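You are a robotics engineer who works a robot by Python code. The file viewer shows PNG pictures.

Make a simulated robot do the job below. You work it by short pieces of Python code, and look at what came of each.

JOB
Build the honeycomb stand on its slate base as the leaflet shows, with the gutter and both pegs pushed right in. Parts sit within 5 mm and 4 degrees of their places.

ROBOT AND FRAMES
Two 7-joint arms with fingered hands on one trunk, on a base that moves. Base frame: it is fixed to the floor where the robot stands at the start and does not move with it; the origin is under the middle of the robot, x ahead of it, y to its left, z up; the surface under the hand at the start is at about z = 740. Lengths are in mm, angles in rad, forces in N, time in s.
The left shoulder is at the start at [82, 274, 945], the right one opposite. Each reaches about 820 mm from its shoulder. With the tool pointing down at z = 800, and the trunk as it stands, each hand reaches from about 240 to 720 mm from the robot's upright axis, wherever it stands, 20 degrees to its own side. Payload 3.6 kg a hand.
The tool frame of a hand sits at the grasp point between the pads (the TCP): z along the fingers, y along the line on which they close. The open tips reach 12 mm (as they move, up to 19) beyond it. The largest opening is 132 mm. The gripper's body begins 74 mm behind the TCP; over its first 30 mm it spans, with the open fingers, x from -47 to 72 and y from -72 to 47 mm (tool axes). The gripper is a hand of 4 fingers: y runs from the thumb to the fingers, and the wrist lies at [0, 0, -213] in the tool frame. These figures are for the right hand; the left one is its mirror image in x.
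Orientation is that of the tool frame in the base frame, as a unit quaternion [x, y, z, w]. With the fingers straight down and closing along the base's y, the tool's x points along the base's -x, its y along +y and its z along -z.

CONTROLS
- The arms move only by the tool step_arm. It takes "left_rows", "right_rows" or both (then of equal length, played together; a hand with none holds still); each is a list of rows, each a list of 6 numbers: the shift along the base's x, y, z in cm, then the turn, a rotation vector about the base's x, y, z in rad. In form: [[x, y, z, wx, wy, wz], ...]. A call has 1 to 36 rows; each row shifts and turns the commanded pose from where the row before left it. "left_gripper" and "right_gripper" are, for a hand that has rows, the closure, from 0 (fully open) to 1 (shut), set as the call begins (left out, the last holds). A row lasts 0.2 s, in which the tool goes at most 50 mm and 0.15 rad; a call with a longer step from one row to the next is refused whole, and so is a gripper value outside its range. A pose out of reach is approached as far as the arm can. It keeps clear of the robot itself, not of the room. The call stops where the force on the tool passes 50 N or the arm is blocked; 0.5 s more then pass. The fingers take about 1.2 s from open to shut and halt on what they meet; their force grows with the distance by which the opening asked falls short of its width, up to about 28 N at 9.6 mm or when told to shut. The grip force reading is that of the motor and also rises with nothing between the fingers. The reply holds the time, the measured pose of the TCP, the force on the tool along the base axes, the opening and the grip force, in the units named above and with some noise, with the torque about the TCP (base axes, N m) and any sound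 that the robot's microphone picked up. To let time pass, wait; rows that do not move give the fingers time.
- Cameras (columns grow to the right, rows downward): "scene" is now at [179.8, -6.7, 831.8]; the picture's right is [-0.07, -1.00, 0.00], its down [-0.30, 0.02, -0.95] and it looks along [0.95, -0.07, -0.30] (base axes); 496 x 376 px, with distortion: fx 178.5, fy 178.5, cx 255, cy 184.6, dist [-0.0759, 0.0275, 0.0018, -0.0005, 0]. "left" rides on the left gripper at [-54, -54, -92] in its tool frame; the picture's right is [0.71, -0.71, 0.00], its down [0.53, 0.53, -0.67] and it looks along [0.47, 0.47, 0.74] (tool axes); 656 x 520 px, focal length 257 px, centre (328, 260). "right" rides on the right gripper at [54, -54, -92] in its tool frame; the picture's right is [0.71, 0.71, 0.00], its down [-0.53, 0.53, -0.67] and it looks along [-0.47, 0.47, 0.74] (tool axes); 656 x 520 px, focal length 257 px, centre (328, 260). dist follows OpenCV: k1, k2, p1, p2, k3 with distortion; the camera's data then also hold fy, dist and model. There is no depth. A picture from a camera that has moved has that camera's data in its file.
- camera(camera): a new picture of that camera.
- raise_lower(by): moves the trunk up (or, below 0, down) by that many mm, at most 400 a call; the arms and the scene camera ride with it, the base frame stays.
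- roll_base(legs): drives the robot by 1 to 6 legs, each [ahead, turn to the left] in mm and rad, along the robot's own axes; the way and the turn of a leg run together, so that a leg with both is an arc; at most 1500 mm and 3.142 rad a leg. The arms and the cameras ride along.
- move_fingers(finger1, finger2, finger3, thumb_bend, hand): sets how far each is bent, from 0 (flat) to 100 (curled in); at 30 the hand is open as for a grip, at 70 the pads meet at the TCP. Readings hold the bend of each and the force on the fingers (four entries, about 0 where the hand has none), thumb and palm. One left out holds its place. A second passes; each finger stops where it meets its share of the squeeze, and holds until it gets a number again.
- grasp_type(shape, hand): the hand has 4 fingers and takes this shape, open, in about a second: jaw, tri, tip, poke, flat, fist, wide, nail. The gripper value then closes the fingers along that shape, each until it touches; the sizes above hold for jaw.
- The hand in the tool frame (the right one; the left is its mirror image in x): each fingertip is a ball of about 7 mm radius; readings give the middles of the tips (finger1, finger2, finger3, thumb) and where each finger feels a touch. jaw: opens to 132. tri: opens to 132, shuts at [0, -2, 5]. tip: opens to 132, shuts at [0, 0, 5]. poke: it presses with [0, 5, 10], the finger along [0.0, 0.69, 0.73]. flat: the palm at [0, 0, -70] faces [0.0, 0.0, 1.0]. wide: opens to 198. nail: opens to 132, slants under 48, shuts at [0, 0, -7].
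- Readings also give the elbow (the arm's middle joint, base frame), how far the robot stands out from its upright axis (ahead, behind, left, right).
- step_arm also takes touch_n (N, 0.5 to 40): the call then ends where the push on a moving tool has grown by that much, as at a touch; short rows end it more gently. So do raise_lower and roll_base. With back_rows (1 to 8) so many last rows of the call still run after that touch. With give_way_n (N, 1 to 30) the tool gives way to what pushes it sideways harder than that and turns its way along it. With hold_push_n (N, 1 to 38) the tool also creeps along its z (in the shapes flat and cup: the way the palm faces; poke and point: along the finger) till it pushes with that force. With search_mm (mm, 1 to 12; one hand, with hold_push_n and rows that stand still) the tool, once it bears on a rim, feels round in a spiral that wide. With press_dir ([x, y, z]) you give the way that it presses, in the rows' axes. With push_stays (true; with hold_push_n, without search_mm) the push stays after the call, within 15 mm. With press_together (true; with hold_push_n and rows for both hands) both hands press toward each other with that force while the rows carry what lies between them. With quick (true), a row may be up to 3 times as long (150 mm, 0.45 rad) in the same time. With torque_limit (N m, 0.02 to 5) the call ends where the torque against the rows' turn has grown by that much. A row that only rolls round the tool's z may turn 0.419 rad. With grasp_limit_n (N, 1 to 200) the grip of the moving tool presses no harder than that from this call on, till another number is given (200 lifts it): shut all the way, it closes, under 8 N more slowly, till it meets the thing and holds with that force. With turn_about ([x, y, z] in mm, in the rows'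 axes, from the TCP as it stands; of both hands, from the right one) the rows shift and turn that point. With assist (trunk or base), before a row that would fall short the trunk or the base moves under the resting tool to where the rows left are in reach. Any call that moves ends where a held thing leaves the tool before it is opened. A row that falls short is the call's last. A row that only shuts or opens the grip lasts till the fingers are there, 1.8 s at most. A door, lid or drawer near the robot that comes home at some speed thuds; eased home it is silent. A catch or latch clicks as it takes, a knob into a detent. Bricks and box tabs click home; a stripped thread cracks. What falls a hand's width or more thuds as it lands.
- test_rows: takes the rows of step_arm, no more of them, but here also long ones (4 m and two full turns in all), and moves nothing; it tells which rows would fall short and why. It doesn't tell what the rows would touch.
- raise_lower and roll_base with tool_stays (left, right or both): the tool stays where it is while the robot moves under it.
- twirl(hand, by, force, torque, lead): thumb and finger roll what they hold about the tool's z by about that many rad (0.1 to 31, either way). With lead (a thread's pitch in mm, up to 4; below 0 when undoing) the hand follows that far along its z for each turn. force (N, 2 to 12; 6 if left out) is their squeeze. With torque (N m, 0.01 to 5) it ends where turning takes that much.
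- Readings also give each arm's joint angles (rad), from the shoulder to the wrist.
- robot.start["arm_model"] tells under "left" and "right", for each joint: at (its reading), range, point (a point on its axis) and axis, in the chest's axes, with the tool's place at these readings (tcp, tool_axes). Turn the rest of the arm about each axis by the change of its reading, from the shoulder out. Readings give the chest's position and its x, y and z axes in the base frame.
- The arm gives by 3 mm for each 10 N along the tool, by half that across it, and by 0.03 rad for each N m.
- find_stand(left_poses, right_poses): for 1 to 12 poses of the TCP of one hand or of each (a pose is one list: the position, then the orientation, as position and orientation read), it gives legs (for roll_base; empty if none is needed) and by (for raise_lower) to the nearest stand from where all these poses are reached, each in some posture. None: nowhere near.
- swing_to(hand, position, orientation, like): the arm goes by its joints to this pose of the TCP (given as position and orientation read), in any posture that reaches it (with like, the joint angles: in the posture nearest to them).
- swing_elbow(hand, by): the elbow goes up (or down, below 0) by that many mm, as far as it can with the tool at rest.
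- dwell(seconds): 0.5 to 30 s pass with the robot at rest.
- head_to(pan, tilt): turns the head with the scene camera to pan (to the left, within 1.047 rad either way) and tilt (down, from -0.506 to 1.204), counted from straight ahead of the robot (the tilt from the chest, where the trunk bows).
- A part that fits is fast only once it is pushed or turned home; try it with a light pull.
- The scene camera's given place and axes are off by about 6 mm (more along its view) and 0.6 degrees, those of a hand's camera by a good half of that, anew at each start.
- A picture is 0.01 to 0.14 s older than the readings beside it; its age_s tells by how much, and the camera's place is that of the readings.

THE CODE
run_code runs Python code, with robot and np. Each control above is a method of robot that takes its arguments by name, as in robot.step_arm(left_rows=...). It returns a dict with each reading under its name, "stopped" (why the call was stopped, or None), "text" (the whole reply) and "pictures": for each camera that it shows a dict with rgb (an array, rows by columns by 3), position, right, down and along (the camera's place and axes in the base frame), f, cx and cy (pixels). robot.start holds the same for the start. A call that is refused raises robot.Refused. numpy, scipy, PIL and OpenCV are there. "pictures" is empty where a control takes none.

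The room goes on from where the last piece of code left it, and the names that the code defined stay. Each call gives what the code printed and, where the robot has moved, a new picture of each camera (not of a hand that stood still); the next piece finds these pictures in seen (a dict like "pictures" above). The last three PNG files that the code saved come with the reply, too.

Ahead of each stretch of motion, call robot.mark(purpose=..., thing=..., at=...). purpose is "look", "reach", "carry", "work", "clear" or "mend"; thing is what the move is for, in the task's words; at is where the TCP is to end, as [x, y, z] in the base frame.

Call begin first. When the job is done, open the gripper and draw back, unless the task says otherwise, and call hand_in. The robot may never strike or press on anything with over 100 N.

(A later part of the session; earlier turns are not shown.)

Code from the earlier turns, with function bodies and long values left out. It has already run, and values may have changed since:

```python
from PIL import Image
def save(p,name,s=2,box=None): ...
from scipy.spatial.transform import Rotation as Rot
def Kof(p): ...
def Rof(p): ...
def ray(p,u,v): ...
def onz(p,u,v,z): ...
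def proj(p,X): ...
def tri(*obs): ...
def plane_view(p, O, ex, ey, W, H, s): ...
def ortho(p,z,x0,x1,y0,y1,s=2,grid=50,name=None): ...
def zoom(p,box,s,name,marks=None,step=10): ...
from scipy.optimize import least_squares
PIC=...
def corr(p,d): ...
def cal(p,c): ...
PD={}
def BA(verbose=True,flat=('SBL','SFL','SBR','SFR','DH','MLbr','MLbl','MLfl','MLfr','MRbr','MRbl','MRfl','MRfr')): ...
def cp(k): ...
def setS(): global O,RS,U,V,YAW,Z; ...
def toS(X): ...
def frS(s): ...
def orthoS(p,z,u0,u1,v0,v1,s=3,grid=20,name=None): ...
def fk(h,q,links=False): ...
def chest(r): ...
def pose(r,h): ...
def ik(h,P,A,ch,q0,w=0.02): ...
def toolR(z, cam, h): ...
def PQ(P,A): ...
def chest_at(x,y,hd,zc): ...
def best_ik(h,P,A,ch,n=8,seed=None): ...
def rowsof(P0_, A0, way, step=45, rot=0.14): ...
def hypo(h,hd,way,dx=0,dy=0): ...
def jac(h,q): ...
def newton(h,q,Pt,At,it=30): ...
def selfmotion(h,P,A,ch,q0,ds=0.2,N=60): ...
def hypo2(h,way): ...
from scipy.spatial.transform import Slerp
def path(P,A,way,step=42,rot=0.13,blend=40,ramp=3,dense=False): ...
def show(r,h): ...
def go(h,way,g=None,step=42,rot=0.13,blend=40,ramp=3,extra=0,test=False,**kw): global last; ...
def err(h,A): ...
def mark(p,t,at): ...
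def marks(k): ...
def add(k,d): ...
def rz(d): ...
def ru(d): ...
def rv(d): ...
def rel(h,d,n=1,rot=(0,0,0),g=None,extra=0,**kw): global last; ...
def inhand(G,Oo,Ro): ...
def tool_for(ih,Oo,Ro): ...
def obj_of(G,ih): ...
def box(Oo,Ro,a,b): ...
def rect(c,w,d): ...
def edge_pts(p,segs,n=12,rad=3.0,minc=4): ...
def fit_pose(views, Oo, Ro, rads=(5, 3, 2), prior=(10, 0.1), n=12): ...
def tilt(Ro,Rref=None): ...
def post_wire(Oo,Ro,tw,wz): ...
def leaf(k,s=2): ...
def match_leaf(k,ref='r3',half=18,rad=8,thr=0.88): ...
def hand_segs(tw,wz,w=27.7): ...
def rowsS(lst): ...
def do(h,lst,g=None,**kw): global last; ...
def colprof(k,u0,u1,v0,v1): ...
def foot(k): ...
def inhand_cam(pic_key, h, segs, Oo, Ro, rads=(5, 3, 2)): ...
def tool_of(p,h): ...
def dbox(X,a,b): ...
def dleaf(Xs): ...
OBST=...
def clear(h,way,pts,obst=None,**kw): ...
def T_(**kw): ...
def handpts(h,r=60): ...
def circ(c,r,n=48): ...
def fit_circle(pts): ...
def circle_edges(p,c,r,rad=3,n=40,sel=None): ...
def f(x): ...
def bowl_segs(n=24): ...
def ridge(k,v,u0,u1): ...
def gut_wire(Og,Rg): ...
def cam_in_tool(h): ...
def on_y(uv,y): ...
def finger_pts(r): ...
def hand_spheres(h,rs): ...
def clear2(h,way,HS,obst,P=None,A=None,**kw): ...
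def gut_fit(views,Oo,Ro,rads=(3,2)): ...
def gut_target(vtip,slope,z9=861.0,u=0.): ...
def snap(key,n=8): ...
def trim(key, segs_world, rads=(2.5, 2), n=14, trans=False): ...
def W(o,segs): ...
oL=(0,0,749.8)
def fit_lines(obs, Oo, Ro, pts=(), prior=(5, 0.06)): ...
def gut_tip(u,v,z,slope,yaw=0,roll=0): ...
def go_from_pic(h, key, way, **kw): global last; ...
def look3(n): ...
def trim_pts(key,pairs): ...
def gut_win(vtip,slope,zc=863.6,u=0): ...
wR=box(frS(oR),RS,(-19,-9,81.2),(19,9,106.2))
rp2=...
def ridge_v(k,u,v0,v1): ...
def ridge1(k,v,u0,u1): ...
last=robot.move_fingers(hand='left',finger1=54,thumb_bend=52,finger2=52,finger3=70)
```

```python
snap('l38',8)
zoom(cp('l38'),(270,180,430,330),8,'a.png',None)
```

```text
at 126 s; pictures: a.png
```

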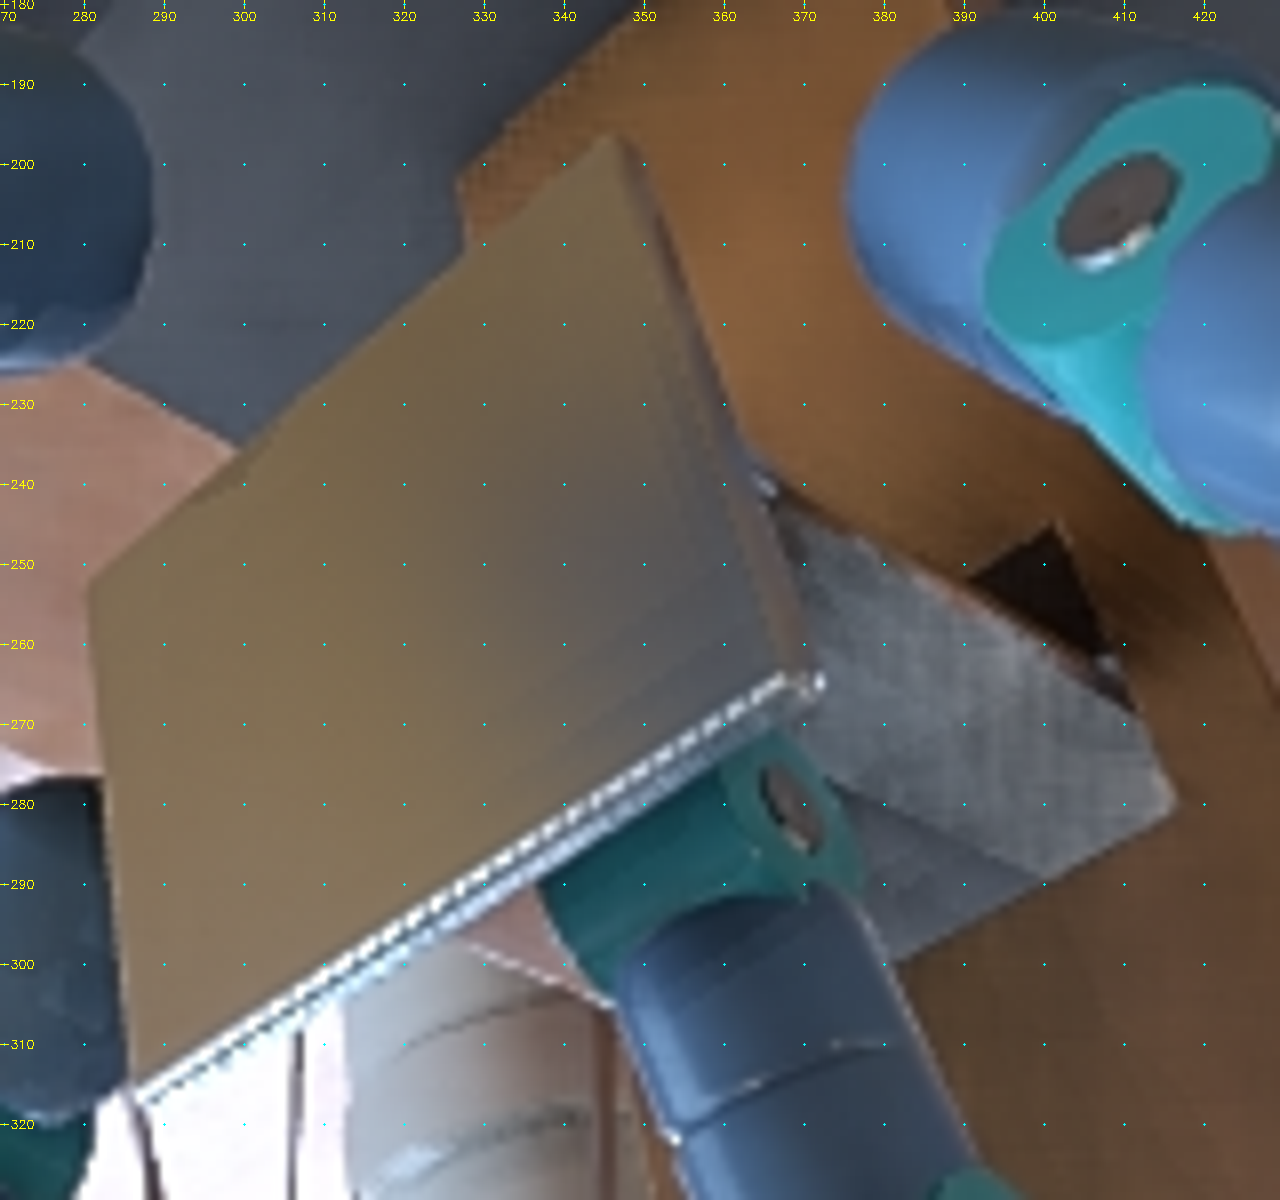

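```python
def fitg(obs,x0=(0,62,867,7.4,0,0)):
    def ps(x): return frS(x[:3]), RS@Rot.from_euler('xyz',np.radians(x[3:])).as_matrix()
    def f(x):
        O,R_=ps(x); return np.concatenate([(proj(cp(k),O+R_@np.array(m,float))[0]-np.array(uv))*w for k,m,uv,w in obs])
    s=least_squares(f,np.array(x0,float)); O,R_=ps(s.x)
    print(np.round(s.x,2),'res',np.round(s.fun,1),'tip',toS(O+R_@[0,-295.3,0]))
    return O,R_
print(RS,U,V)
obs=[('l38',(22.8,2.7,0),(345.9,196.2),1),('l38',(22.8,2.7,35),(368,264.5),1),('l38',(-22.8,2.7,35),(286,316.5),1),('l38',(-22.8,2.7,0),(280.3,252.7),1),('l38',(22.8,0,35),(372.7,265),0.5),
     ('r38',(10.8,-295.3,0),(290,309.2),1),('r38',(-10.8,-295.3,0),(302.7,308.2),1)]
Og,Rg=fitg(obs)
for v in (9,-9): 
    t=(v-toS(Og)[1])/(Rg[:,1]@V); print(v,toS(Og+t*Rg[:,1]))
zoom(cp('l38'),(270,180,430,330),8,'a.png',gut_wire(Og,Rg)+post_wire(oL,RS,*( [] )) if False else gut_wire(Og,Rg)+box(frS([0,0,0]),RS,(-19,-9,858.6),(19,9,883.6)))
zoom(cp('s38'),(180,130,320,230),9,'c.png',gut_wire(Og,Rg)+box(frS([0,0,0]),RS,(-19,-9,858.6),(19,9,883.6))+box(frS([0,-230.3,0]),RS,(-19,-9,831),(19,9,856)))
zoom(cp('r38'),(270,290,350,390),11,'b.png',gut_wire(Og,Rg)+box(frS([0,0,0]),RS,(-19,-9,858.6),(19,9,883.6))+box(frS([0,-230.3,0]),RS,(-19,-9,831),(19,9,856)))
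```

```text
[[ 0.99  0.15  0.  ]
 [-0.15  0.99  0.  ]
 [ 0.    0.    1.  ]] [ 0.99 -0.15  0.  ] [0.15 0.99 0.  ]
[  1.03  62.83 863.47   4.59  -0.47  -0.1 ] res [ 0.4  0.4  0.1 -0.6 -0.4 -0.  -0.2  0.1 -0.   0.6 -0.5  0.1  0.3 -0.4] tip [   0.71 -231.52  839.83]
9 [  0.97   9.   859.15]
-9 [  0.95  -9.   857.7 ]
at 126 s; pictures: a.png, c.png, b.png
```

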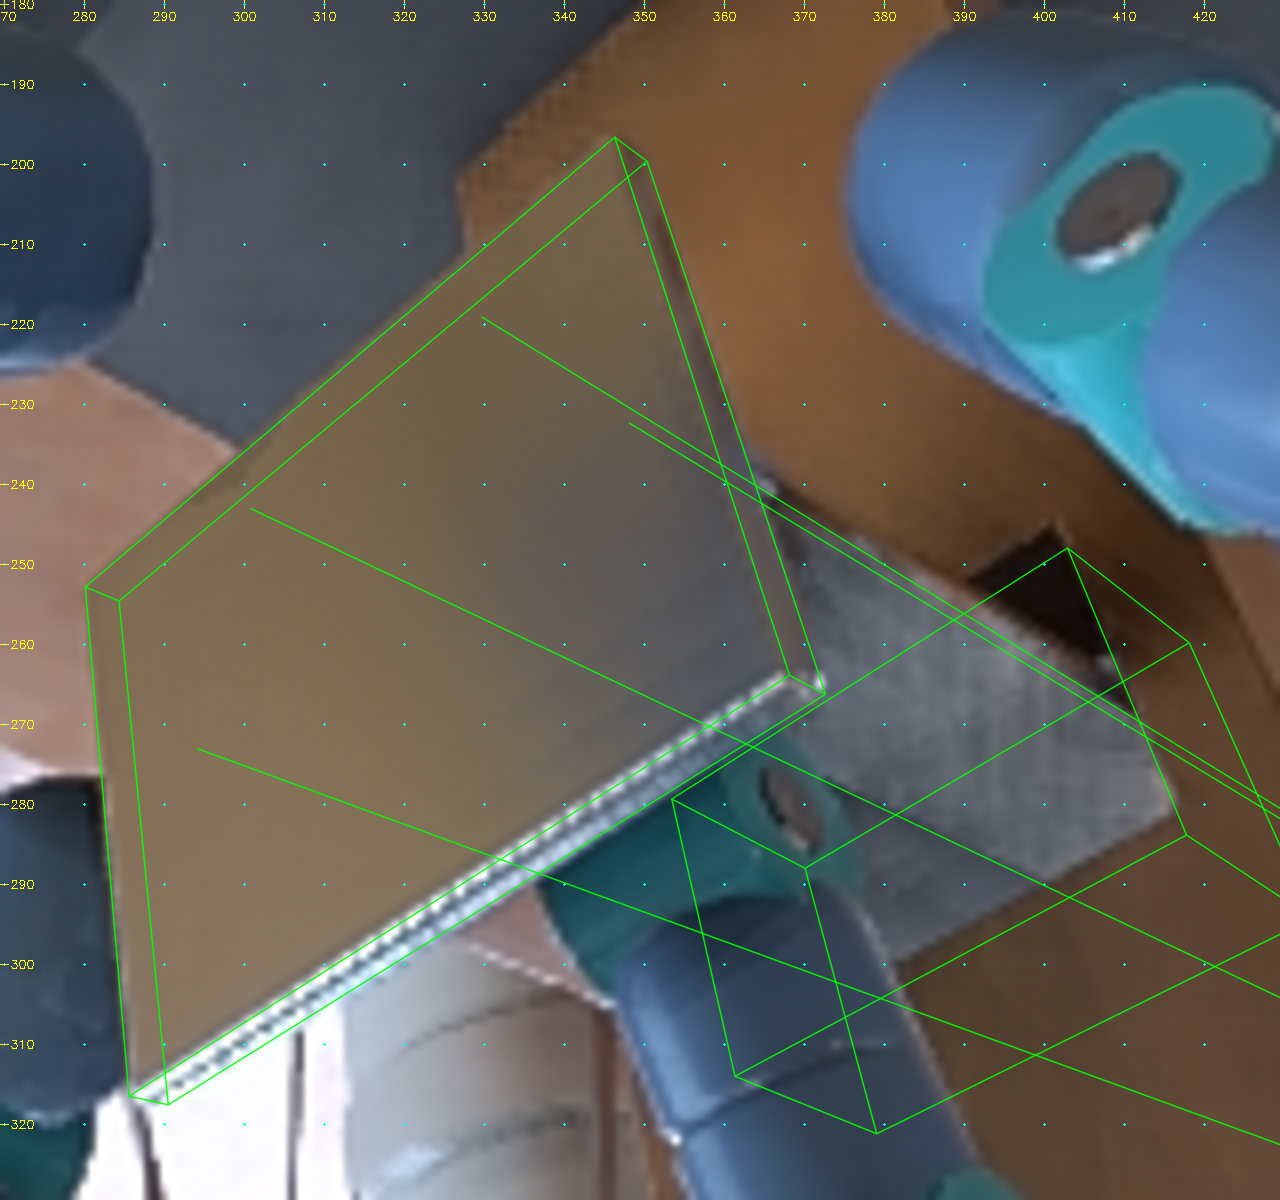

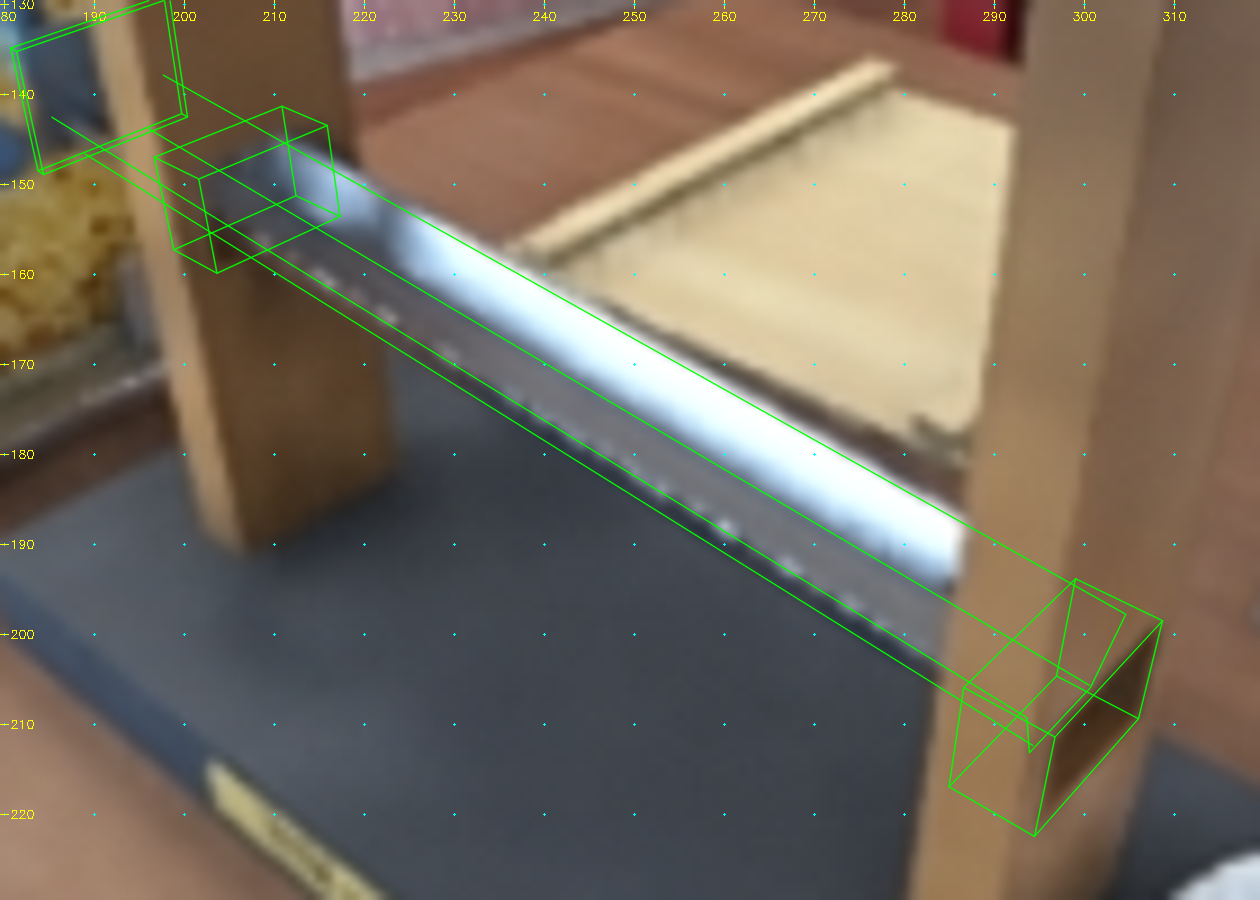

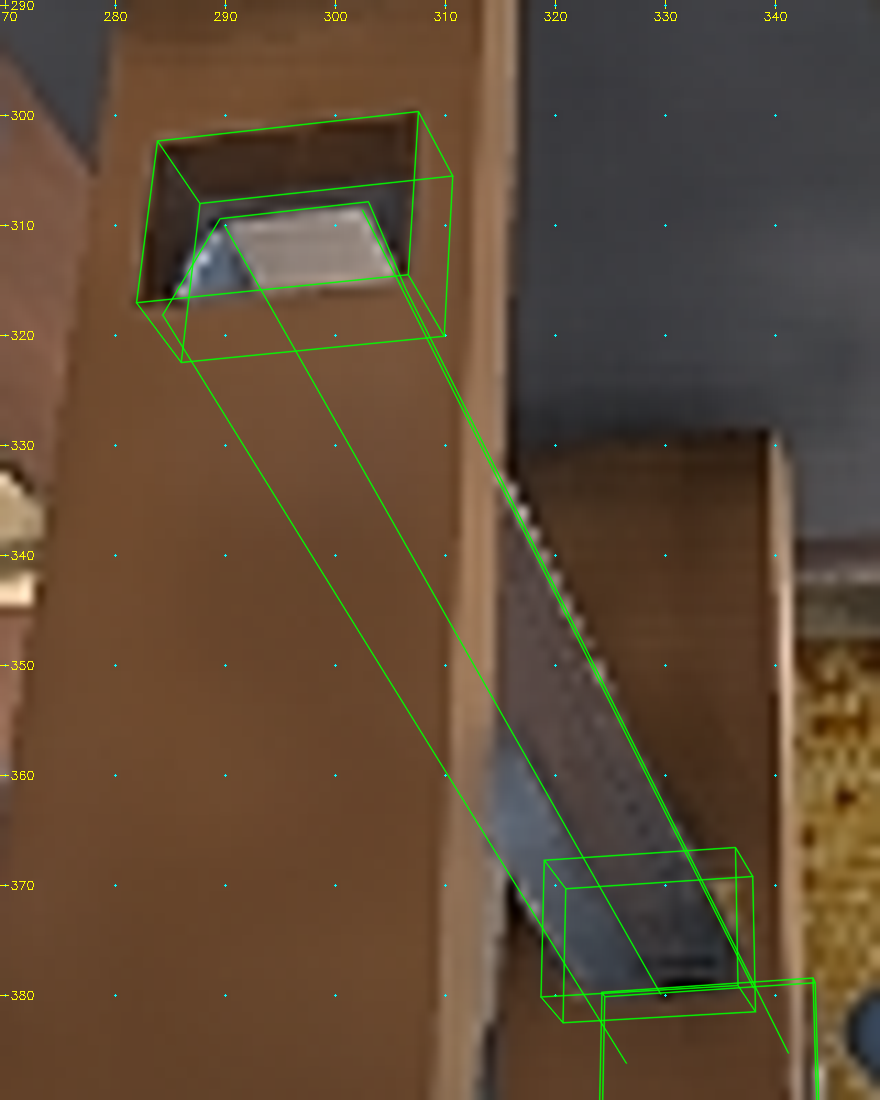

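```python
P,A=pose(last,'left')
Apush=ru(-40)@toolR(-Z,U,'left')
print('z',Apush[:,2]@RS,'cur',A[:,2]@RS,np.degrees(Rot.from_matrix(Apush@A.T).magnitude()))
HS1=hand_spheres('left',[34.4,36.8,8.8,34.1]); HS2=hand_spheres('left',[7,7,7,7])
ob={k:OBST[k] for k in ('postL','frame','slate')}; print(ob)
ob['plate']=(np.array([-22,58,866]),np.array([24,65.5,902]))
sl=Slerp([0,1],Rot.from_matrix([A,Apush])); Ai=lambda t: sl(t).as_matrix()
w1=[(frS([1.5,55.5,900]),A),(frS([1.5,58,924]),Ai(0.05)),(frS([1.2,80,930]),Ai(0.35))]
print(clear2('left',w1,HS1,ob,step=12,blend=12))
w2=[(frS([1,96,915]),Ai(0.8)),(frS([1,92,881]),Apush)]
print(clear2('left',w2,HS2,ob,P=w1[-1][0],A=w1[-1][1],step=12,blend=12), clear2('left',w2[:1],HS1,ob,P=w1[-1][0],A=w1[-1][1],step=12,blend=12))
del ob['plate']
w3=[(frS([0.5,29,872]),Apush)]
print(clear2('left',w3,HS2,ob,P=w2[-1][0],A=w2[-1][1],step=12,blend=12))
go('left',w1+w2+w3,step=20,blend=12,test=True)
X=toS(w3[0][0]+HS2[:,:3]@Apush.T); i=np.argsort(X[:,1]-HS2[:,3])[:10]; print(np.c_[X[i],HS2[i,3],X[i,1]-HS2[i,3]])
```

```text
z [ 0.   -0.64 -0.77] cur [-0.02 -0.19 -0.98] 53.121197372145836
{'postL': ((-28, -9, 772), (28, 9, 1059)), 'frame': ((-172, 150, 740), (110, 177, 889)), 'slate': ((-75, -351, 740), (75, 50, 773))}
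{'postL': 3.2, 'frame': 30.0, 'slate': 93.1, 'plate': 4.7}
{'postL': 37.7, 'frame': 1.6, 'slate': 102.6, 'plate': 9.8} {'postL': 37.0, 'frame': 13.6, 'slate': 131.9, 'plate': 16.6}
{'postL': 3.3, 'frame': 1.6, 'slate': 85.0}
15 every row is in reach
[[-16.12  20.85 888.15   8.5   12.35]
 [-16.12  20.85 888.15   8.5   12.35]
 [ 17.12  20.85 888.15   8.5   12.35]
 [ 17.12  20.85 888.15   8.5   12.35]
 [-13.2   21.14 883.95   8.12  13.01]
 [ 14.2   21.14 883.95   8.12  13.01]
 [ 11.29  21.42 879.75   7.75  13.67]
 [-10.29  21.42 879.75   7.75  13.67]
 [ 19.92  23.04 895.12   8.88  14.17]
 [-18.92  23.04 895.12   8.88  14.17]]
at 126 s; pictures: scene
```

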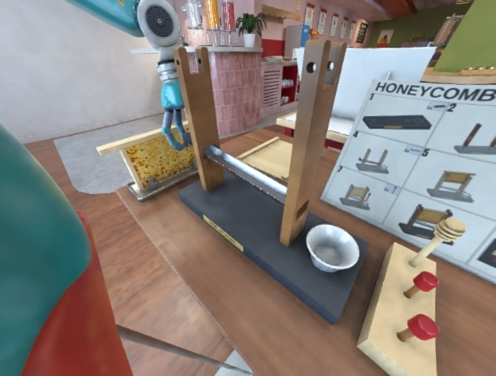

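```python
ob['plate']=(np.array([-22,58,866]),np.array([24,65.5,902]))
w2=[(frS([1,93,915]),Ai(0.85)),(frS([1,86,884]),Apush)]
print(clear2('left',w2,HS2,ob,P=w1[-1][0],A=w1[-1][1],step=12,blend=12))
mark('clear','gutter',w1[-1][0])
go('left',w1,step=12,rot=0.1,blend=12)
look3(39); trim_pts('r39',rp2)
zoom(cp('r39'),(270,290,350,390),11,'b.png',box(frS([0,0,0]),RS,(-19,-9,858.6),(19,9,883.6))+box(frS([0,-230.3,0]),RS,(-19,-9,831),(19,9,856)))
Image.fromarray(PIC['l39']['rgb']).resize((1312,1040),Image.LANCZOS).save('a.png')
```

```text
{'postL': 37.7, 'frame': 8.2, 'slate': 103.2, 'plate': 3.8}
t 128.1 stopped: None | S [  0.69  79.31 929.7 ] F [-0.52  0.12 -0.1 ] T [ 0.   -0.01 -0.02] w 33.9 gf 0.0
  q [0.604, 1.874, -0.977, 1.955, -1.014, 0.988, -0.159] elbowS [-265.  209. 1258.] ff [0.0, 0.0, 0.0, 0.1, 0.1, 0.0]
s39 trim [-1.38 -0.61  0.06] [0.11 0.16 0.02] {0: 0.02, 1: 0.01, 2: 0.07, 3: 0.04, 4: -0.07, 5: 0.05, 6: -0.09, 7: 0.25}
r39 [-0.2  0.   0.3  0.2 -0.  -0.2  0.1 -0. ]
at 128 s; pictures: scene, left, b.png, a.png
```

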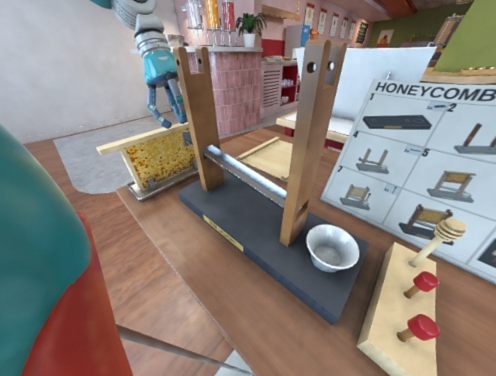

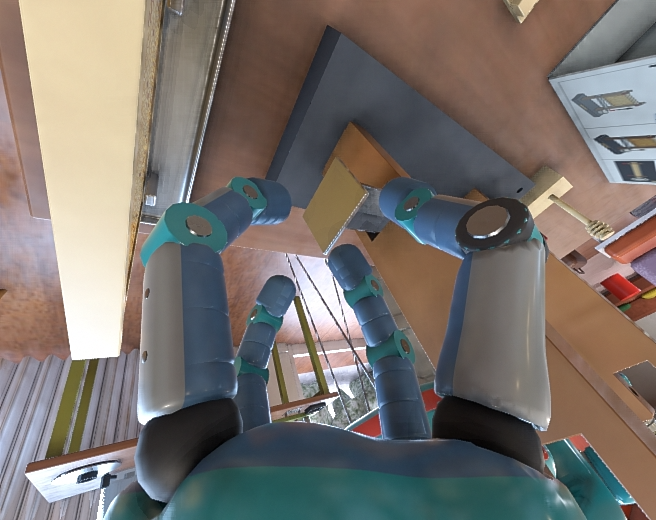

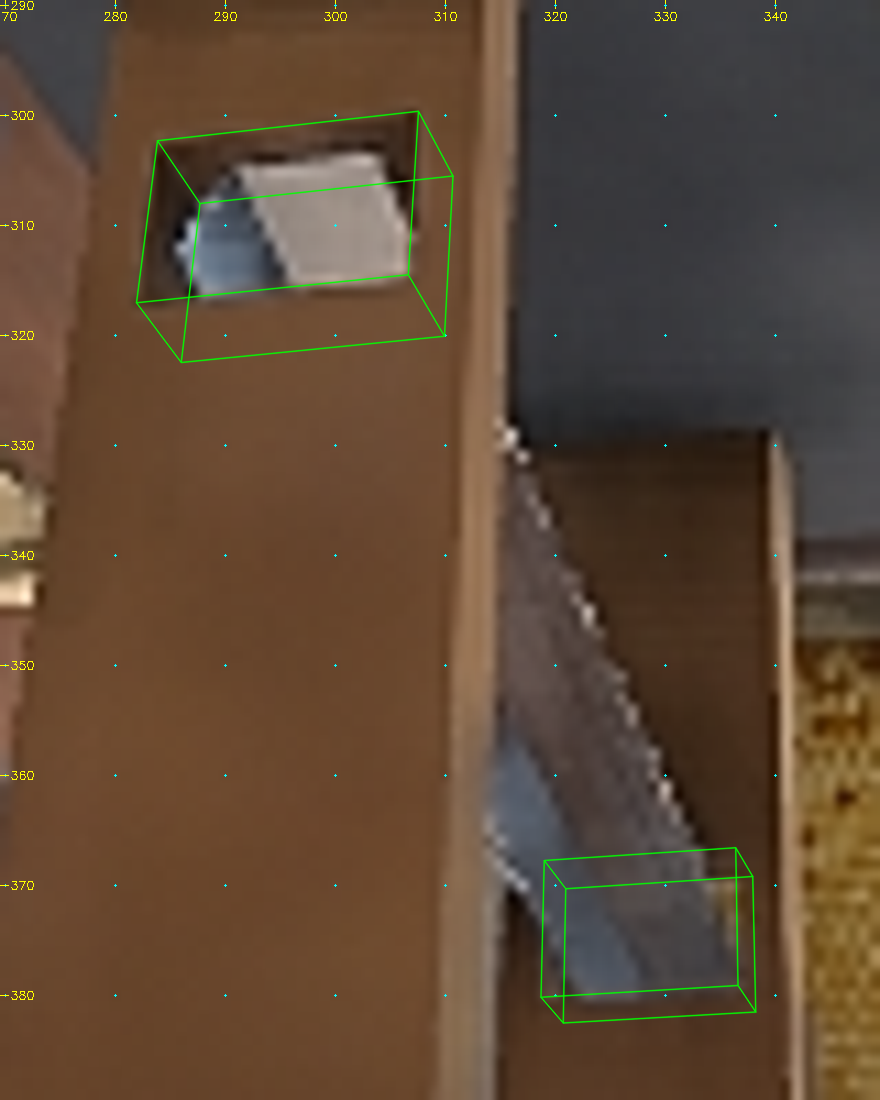

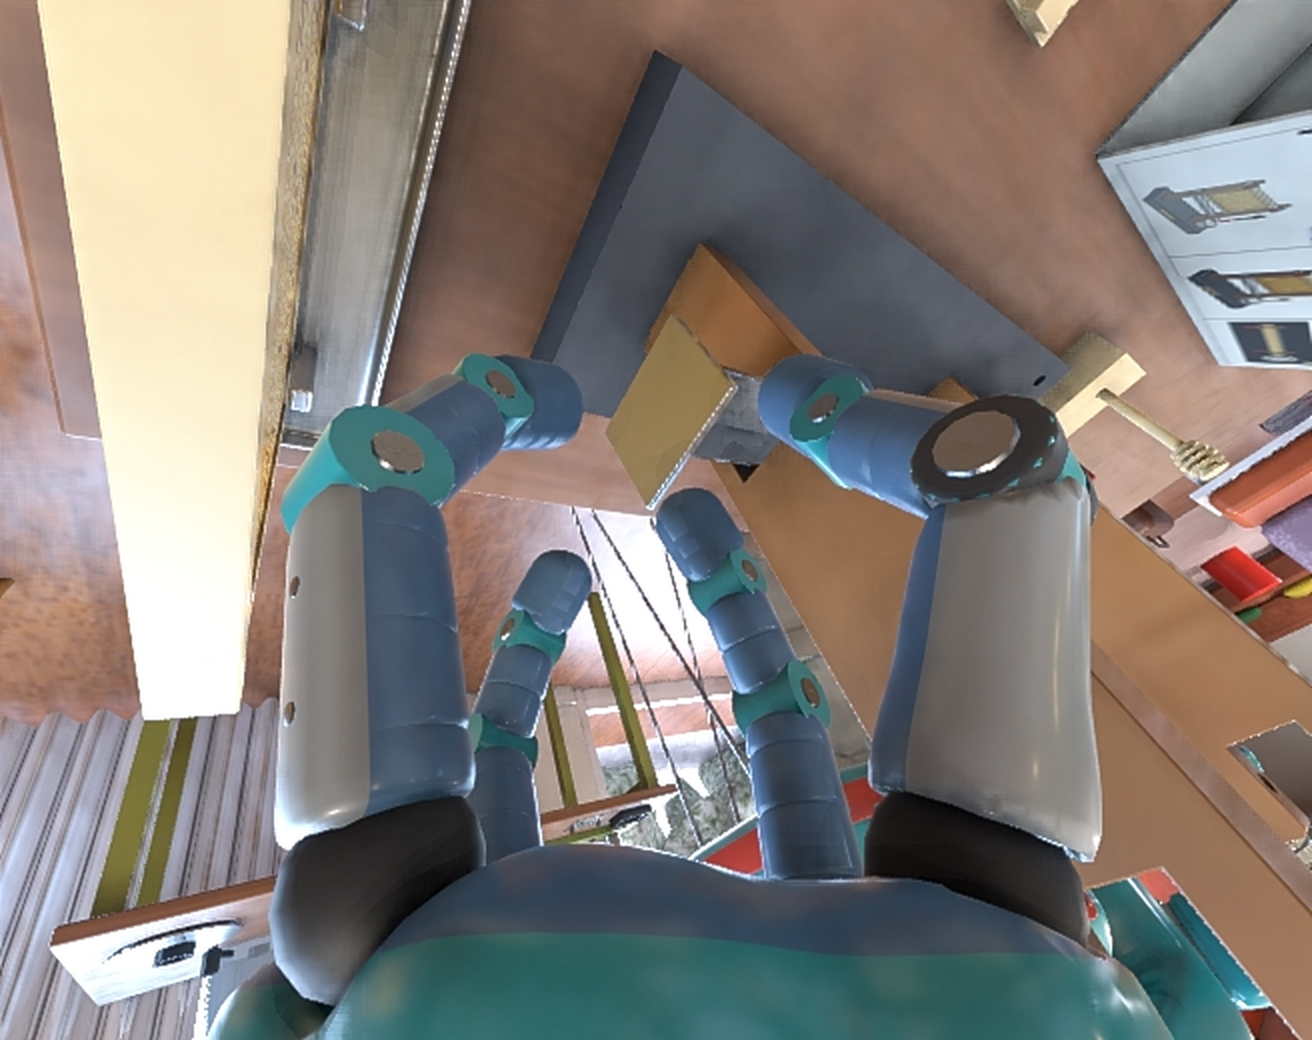

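```python
mark('reach','gutter',w2[-1][0])
go('left',w2,g=1.0,step=14,rot=0.11,blend=14)
print(last['left_fingertips'],last['left_shape'])
snap('l40',3)
Image.fromarray(PIC['l40']['rgb']).resize((1312,1040),Image.LANCZOS).save('a.png')
```

```text
t 130.4 stopped: None | S [ -0.26  84.93 884.3 ] F [-0.28 -0.14 -0.3 ] T [-0.02  0.04 -0.03] w 1.4 gf 0.0
  q [0.552, 1.717, -1.112, 1.637, -0.592, 1.075, -1.15] elbowS [-243.  213. 1208.] ff [0.2, 0.0, 0.0, 0.1, 0.0, 0.1]
[[-6.5, -0.2, 6.0], [-0.2, 10.1, 6.7], [3.6, 0.2, 6.3], [-0.2, -11.1, 7.0]] jaw
at 130 s; pictures: scene, left, a.png
```

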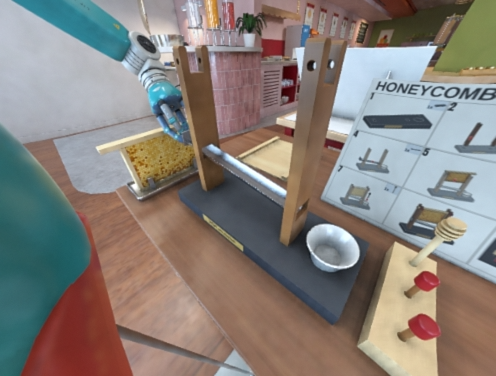

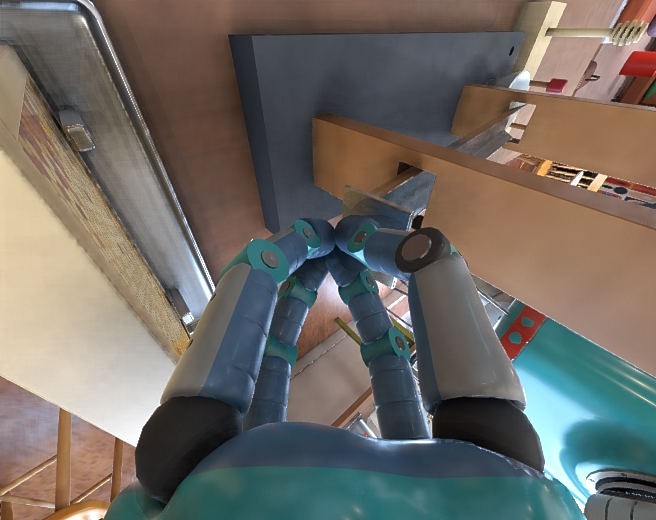

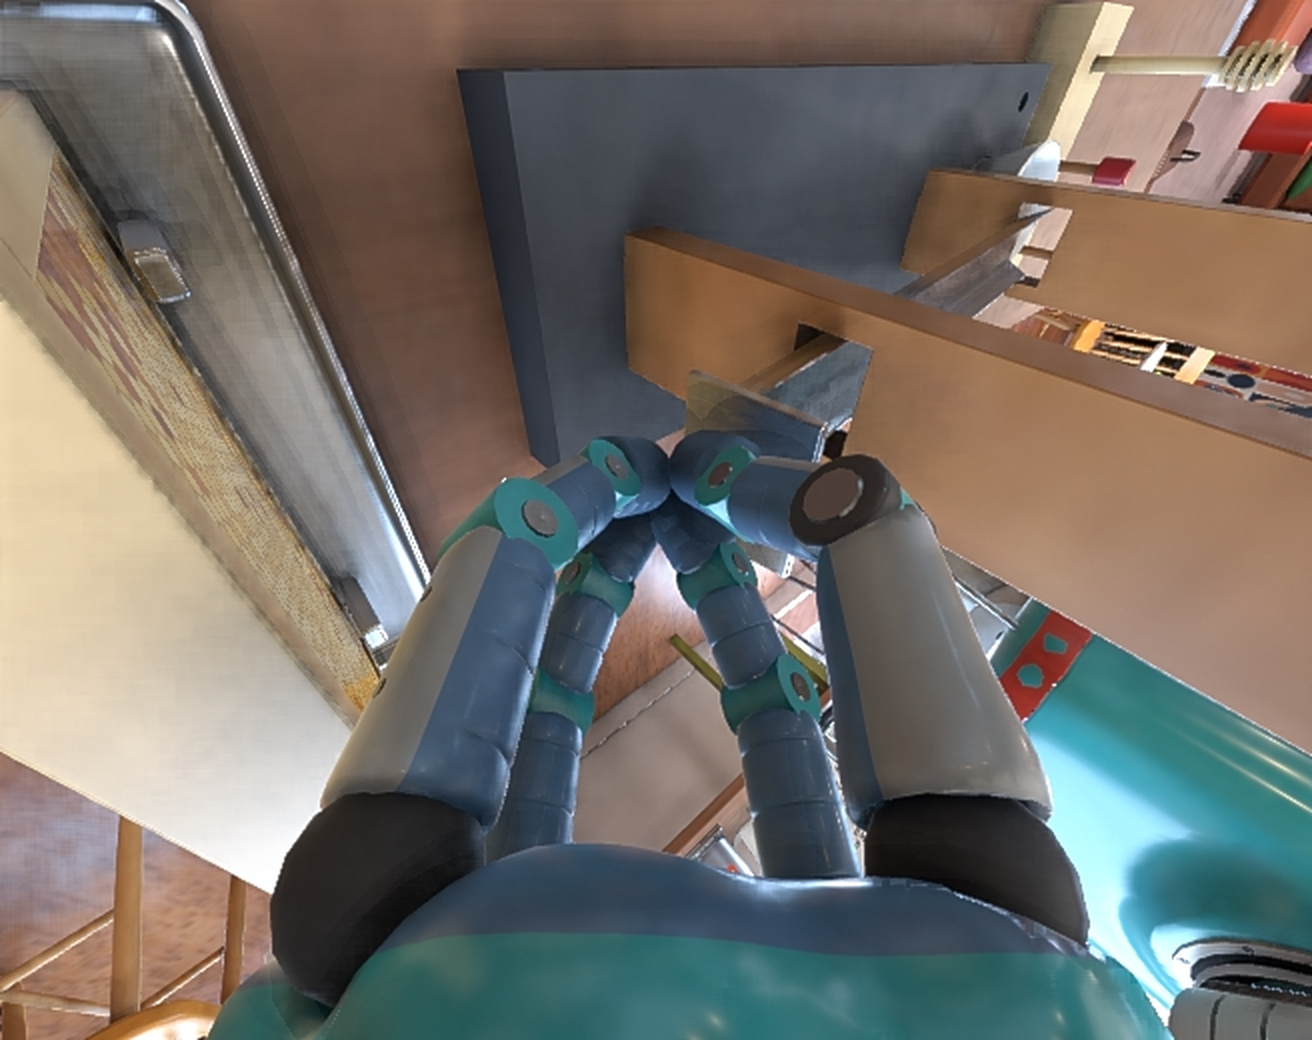

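```python
mark('work','gutter',frS([0.3,28,872]))
P,A=pose(last,'left')
rows=rowsof(P,A,[(frS([0.3,79,879]),Apush,5),(frS([0.3,36,873.6]),Apush,5),(frS([0.3,23,872]),Apush,2.2)])
last=robot.step_arm(left_rows=rows,touch_n=6); show(last,'left')
look3(41); trim_pts('r41',rp2)
Image.fromarray(PIC['l41']['rgb']).resize((1312,1040),Image.LANCZOS).save('a.png')
zoom(cp('r41'),(260,270,360,390),9,'b.png',None)
zoom(cp('s41'),(160,110,350,270),7,'c.png',None)
```

```text
t 134.0 stopped: None | S [  2.19  25.93 871.9 ] F [ 0.87  2.96 -0.7 ] T [-0.02 -0.    0.02] w 0.1 gf 24.2
  q [0.576, 1.679, -1.114, 1.81, -0.703, 0.922, -0.983] elbowS [-231.  211. 1199.] ff [0.0, 0.0, 0.0, 0.1, 0.0, 0.1]
s41 trim [-1.39  7.31  0.08] [ 1.24  0.09 -0.7 ] {0: -0.42, 1: 0.1, 2: 0.19, 3: 0.15, 4: -0.16, 5: 0.09, 6: -0.11, 7: 0.06}
r41 [-0.2  0.1  0.3  0.1 -0.  -0.2  0.1 -0. ]
at 134 s; pictures: scene, left, a.png, b.png, c.png
```

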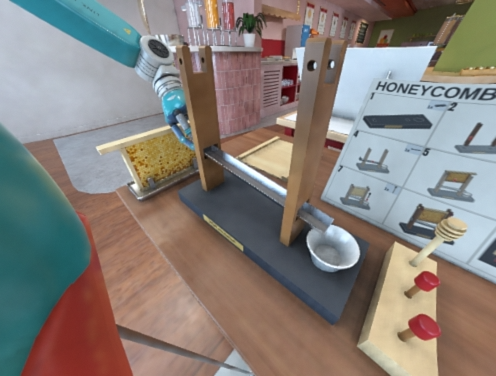

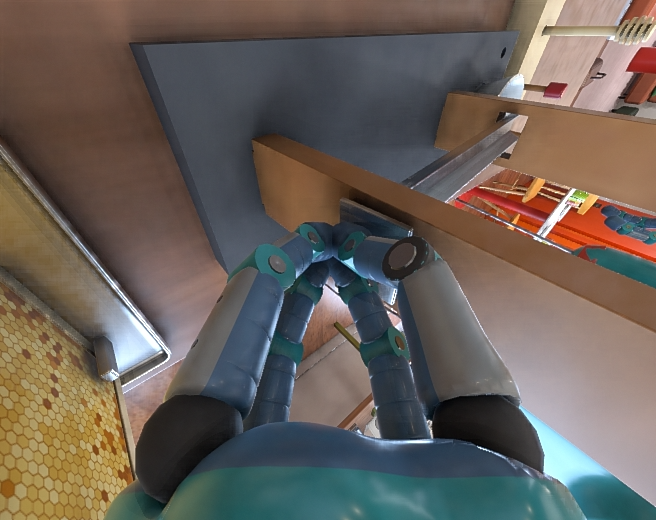

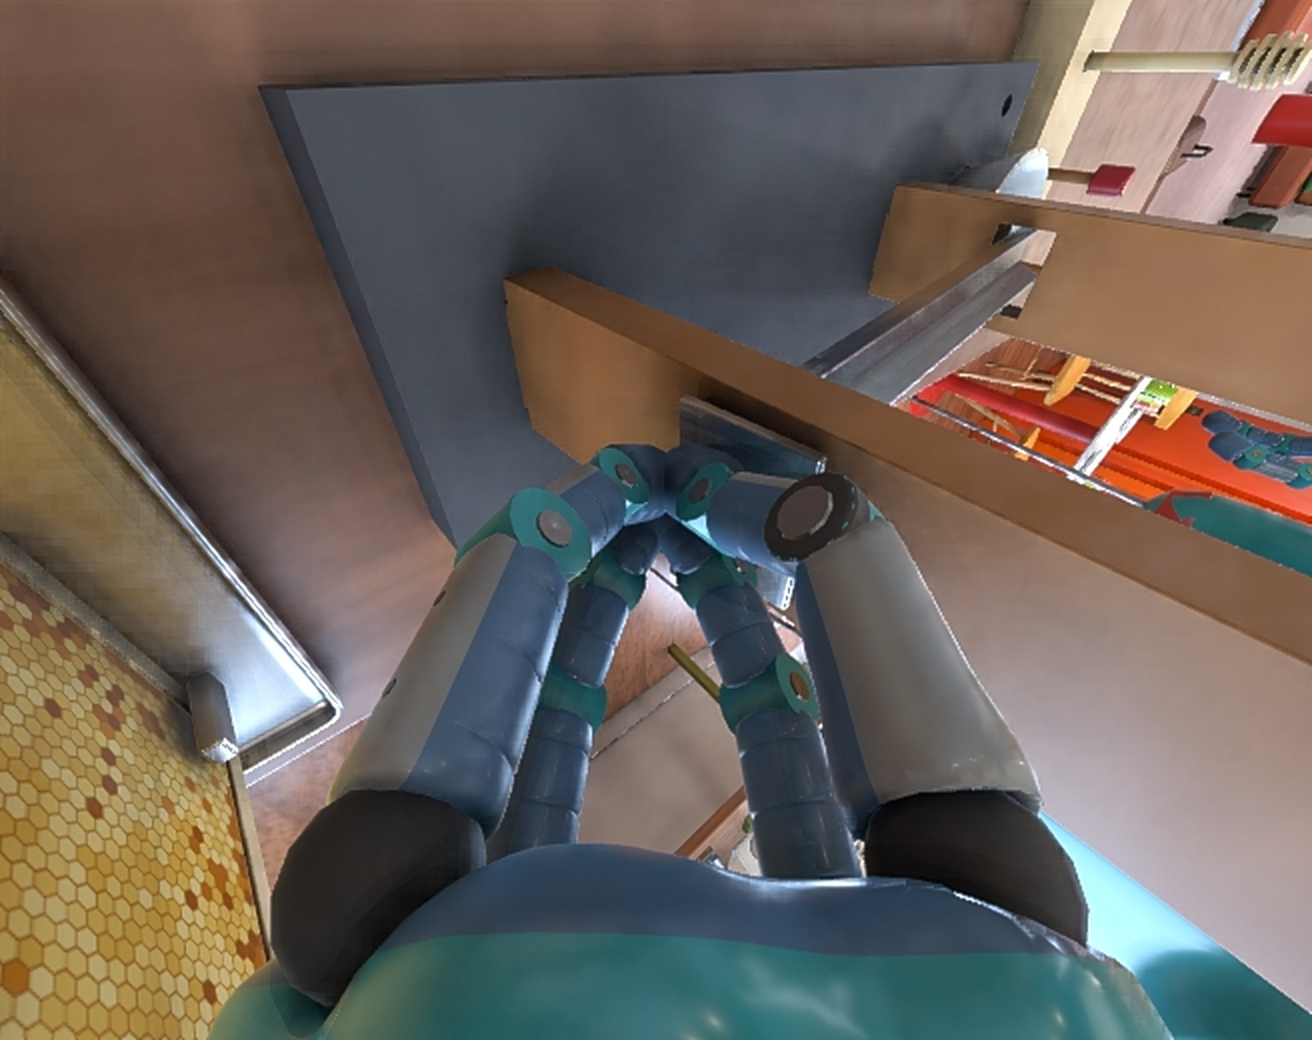

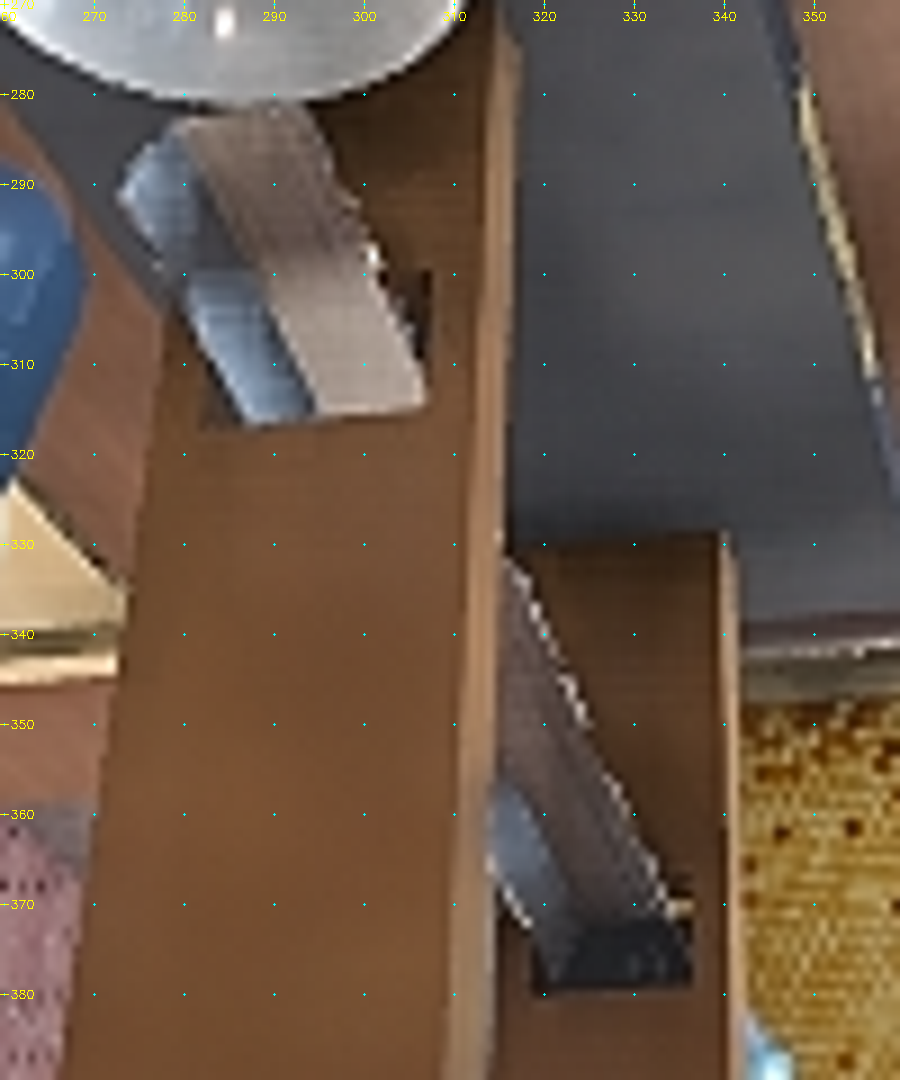

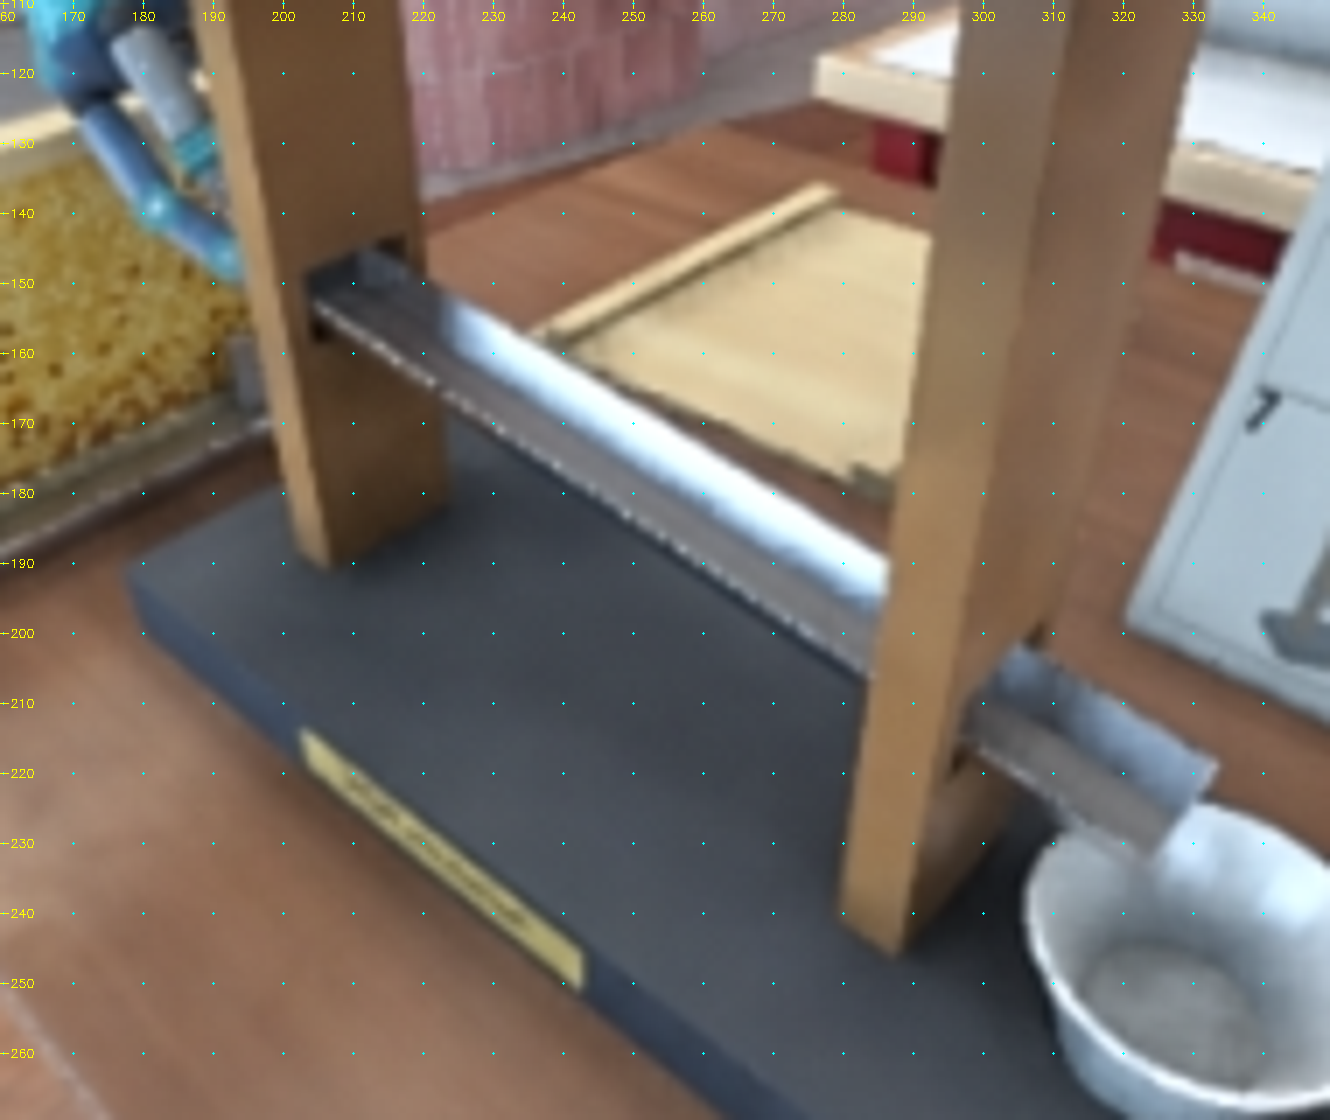

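```python
snap('l41',8); snap('r41',8); trim_pts('r41',rp2)
zoom(cp('l41'),(330,180,440,320),9,'a.png',None)
PD['s41']=PD['s39']
a=PIC['s39']['rgb'].astype(float); b=PIC['s41']['rgb'].astype(float)
d=np.clip(128+3*(b-a),0,255).astype(np.uint8)
Image.fromarray(d).resize((1488,1128),Image.NEAREST).save('b.png')
print(last['text'])
```

```text
r41 [-0.2  0.1  0.3  0.1 -0.  -0.2  0.1 -0. ]
time: 134.0
left_position: [405.2, 354.0, 871.9]
left_orientation: [-0.291, 0.894, -0.304, -0.154]
left_wrist_force: [1.3, 2.8, -0.7]
left_wrist_torque: [-0.02, 0.0, 0.02]
left_gripper_width: 0.1
left_finger_force: 24.2
left_shape: jaw
left_bend: [70.0, 69.0, 71.0, 70.0]
left_finger forces: [0.0, 0.0, 0.0, 0.1, 0.0, 0.1]
left_fingertips: [[-4.9, 0.6, 6.4], [0.7, 6.3, 5.9], [4.2, 0.6, 4.8], [-0.7, -6.3, 4.8]]
left_joint angles: [0.576, 1.679, -1.114, 1.81, -0.703, 0.922, -0.983]
left_elbow: [201.9, 572.1, 1198.7]
right_position: [227.8, -130.7, 959.6]
right_orientation: [-0.209, 0.976, 0.056, 0.041]
right_wrist_force: [-0.4, 0.1, -0.1]
right_wrist_torque: [0.02, -0.01, 0.02]
right_gripper_width: 91.0
right_finger_force: 0.0
right_shape: jaw
right_bend: [42.0, 42.0, 42.0, 43.0]
right_finger forces: [0.0, 0.0, 0.0, 0.0, 0.0, 0.1]
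right_fingertips: [[52.4, 0.0, 4.6], [0.5, 52.3, 5.2], [-53.0, -0.4, 4.6], [-0.5, -54.0, 4.5]]
right_joint angles: [1.569, 0.81, -1.426, 2.51, 1.45, -1.286, -0.134]
right_elbow: [257.8, -437.4, 1225.3]
left joints allow a turn about the tool's z of: [2.094, -4.189]
trunk travel left (down, up): [-448.0, 228.0]
robot x, y, heading: [3.9, 12.8, -0.181]
stands out: [439.0, 250.0, 652.0, 465.0]
chest position: [10.2, 10.5, 1169.2]
chest axes: [[0.984, -0.1766, -0.0227], [0.1766, 0.9843, -0.0003], [0.0224, -0.0037, 0.9997]]
head pan, tilt: [0.75, 0.651]
at 134 s; pictures: a.png, b.png
```

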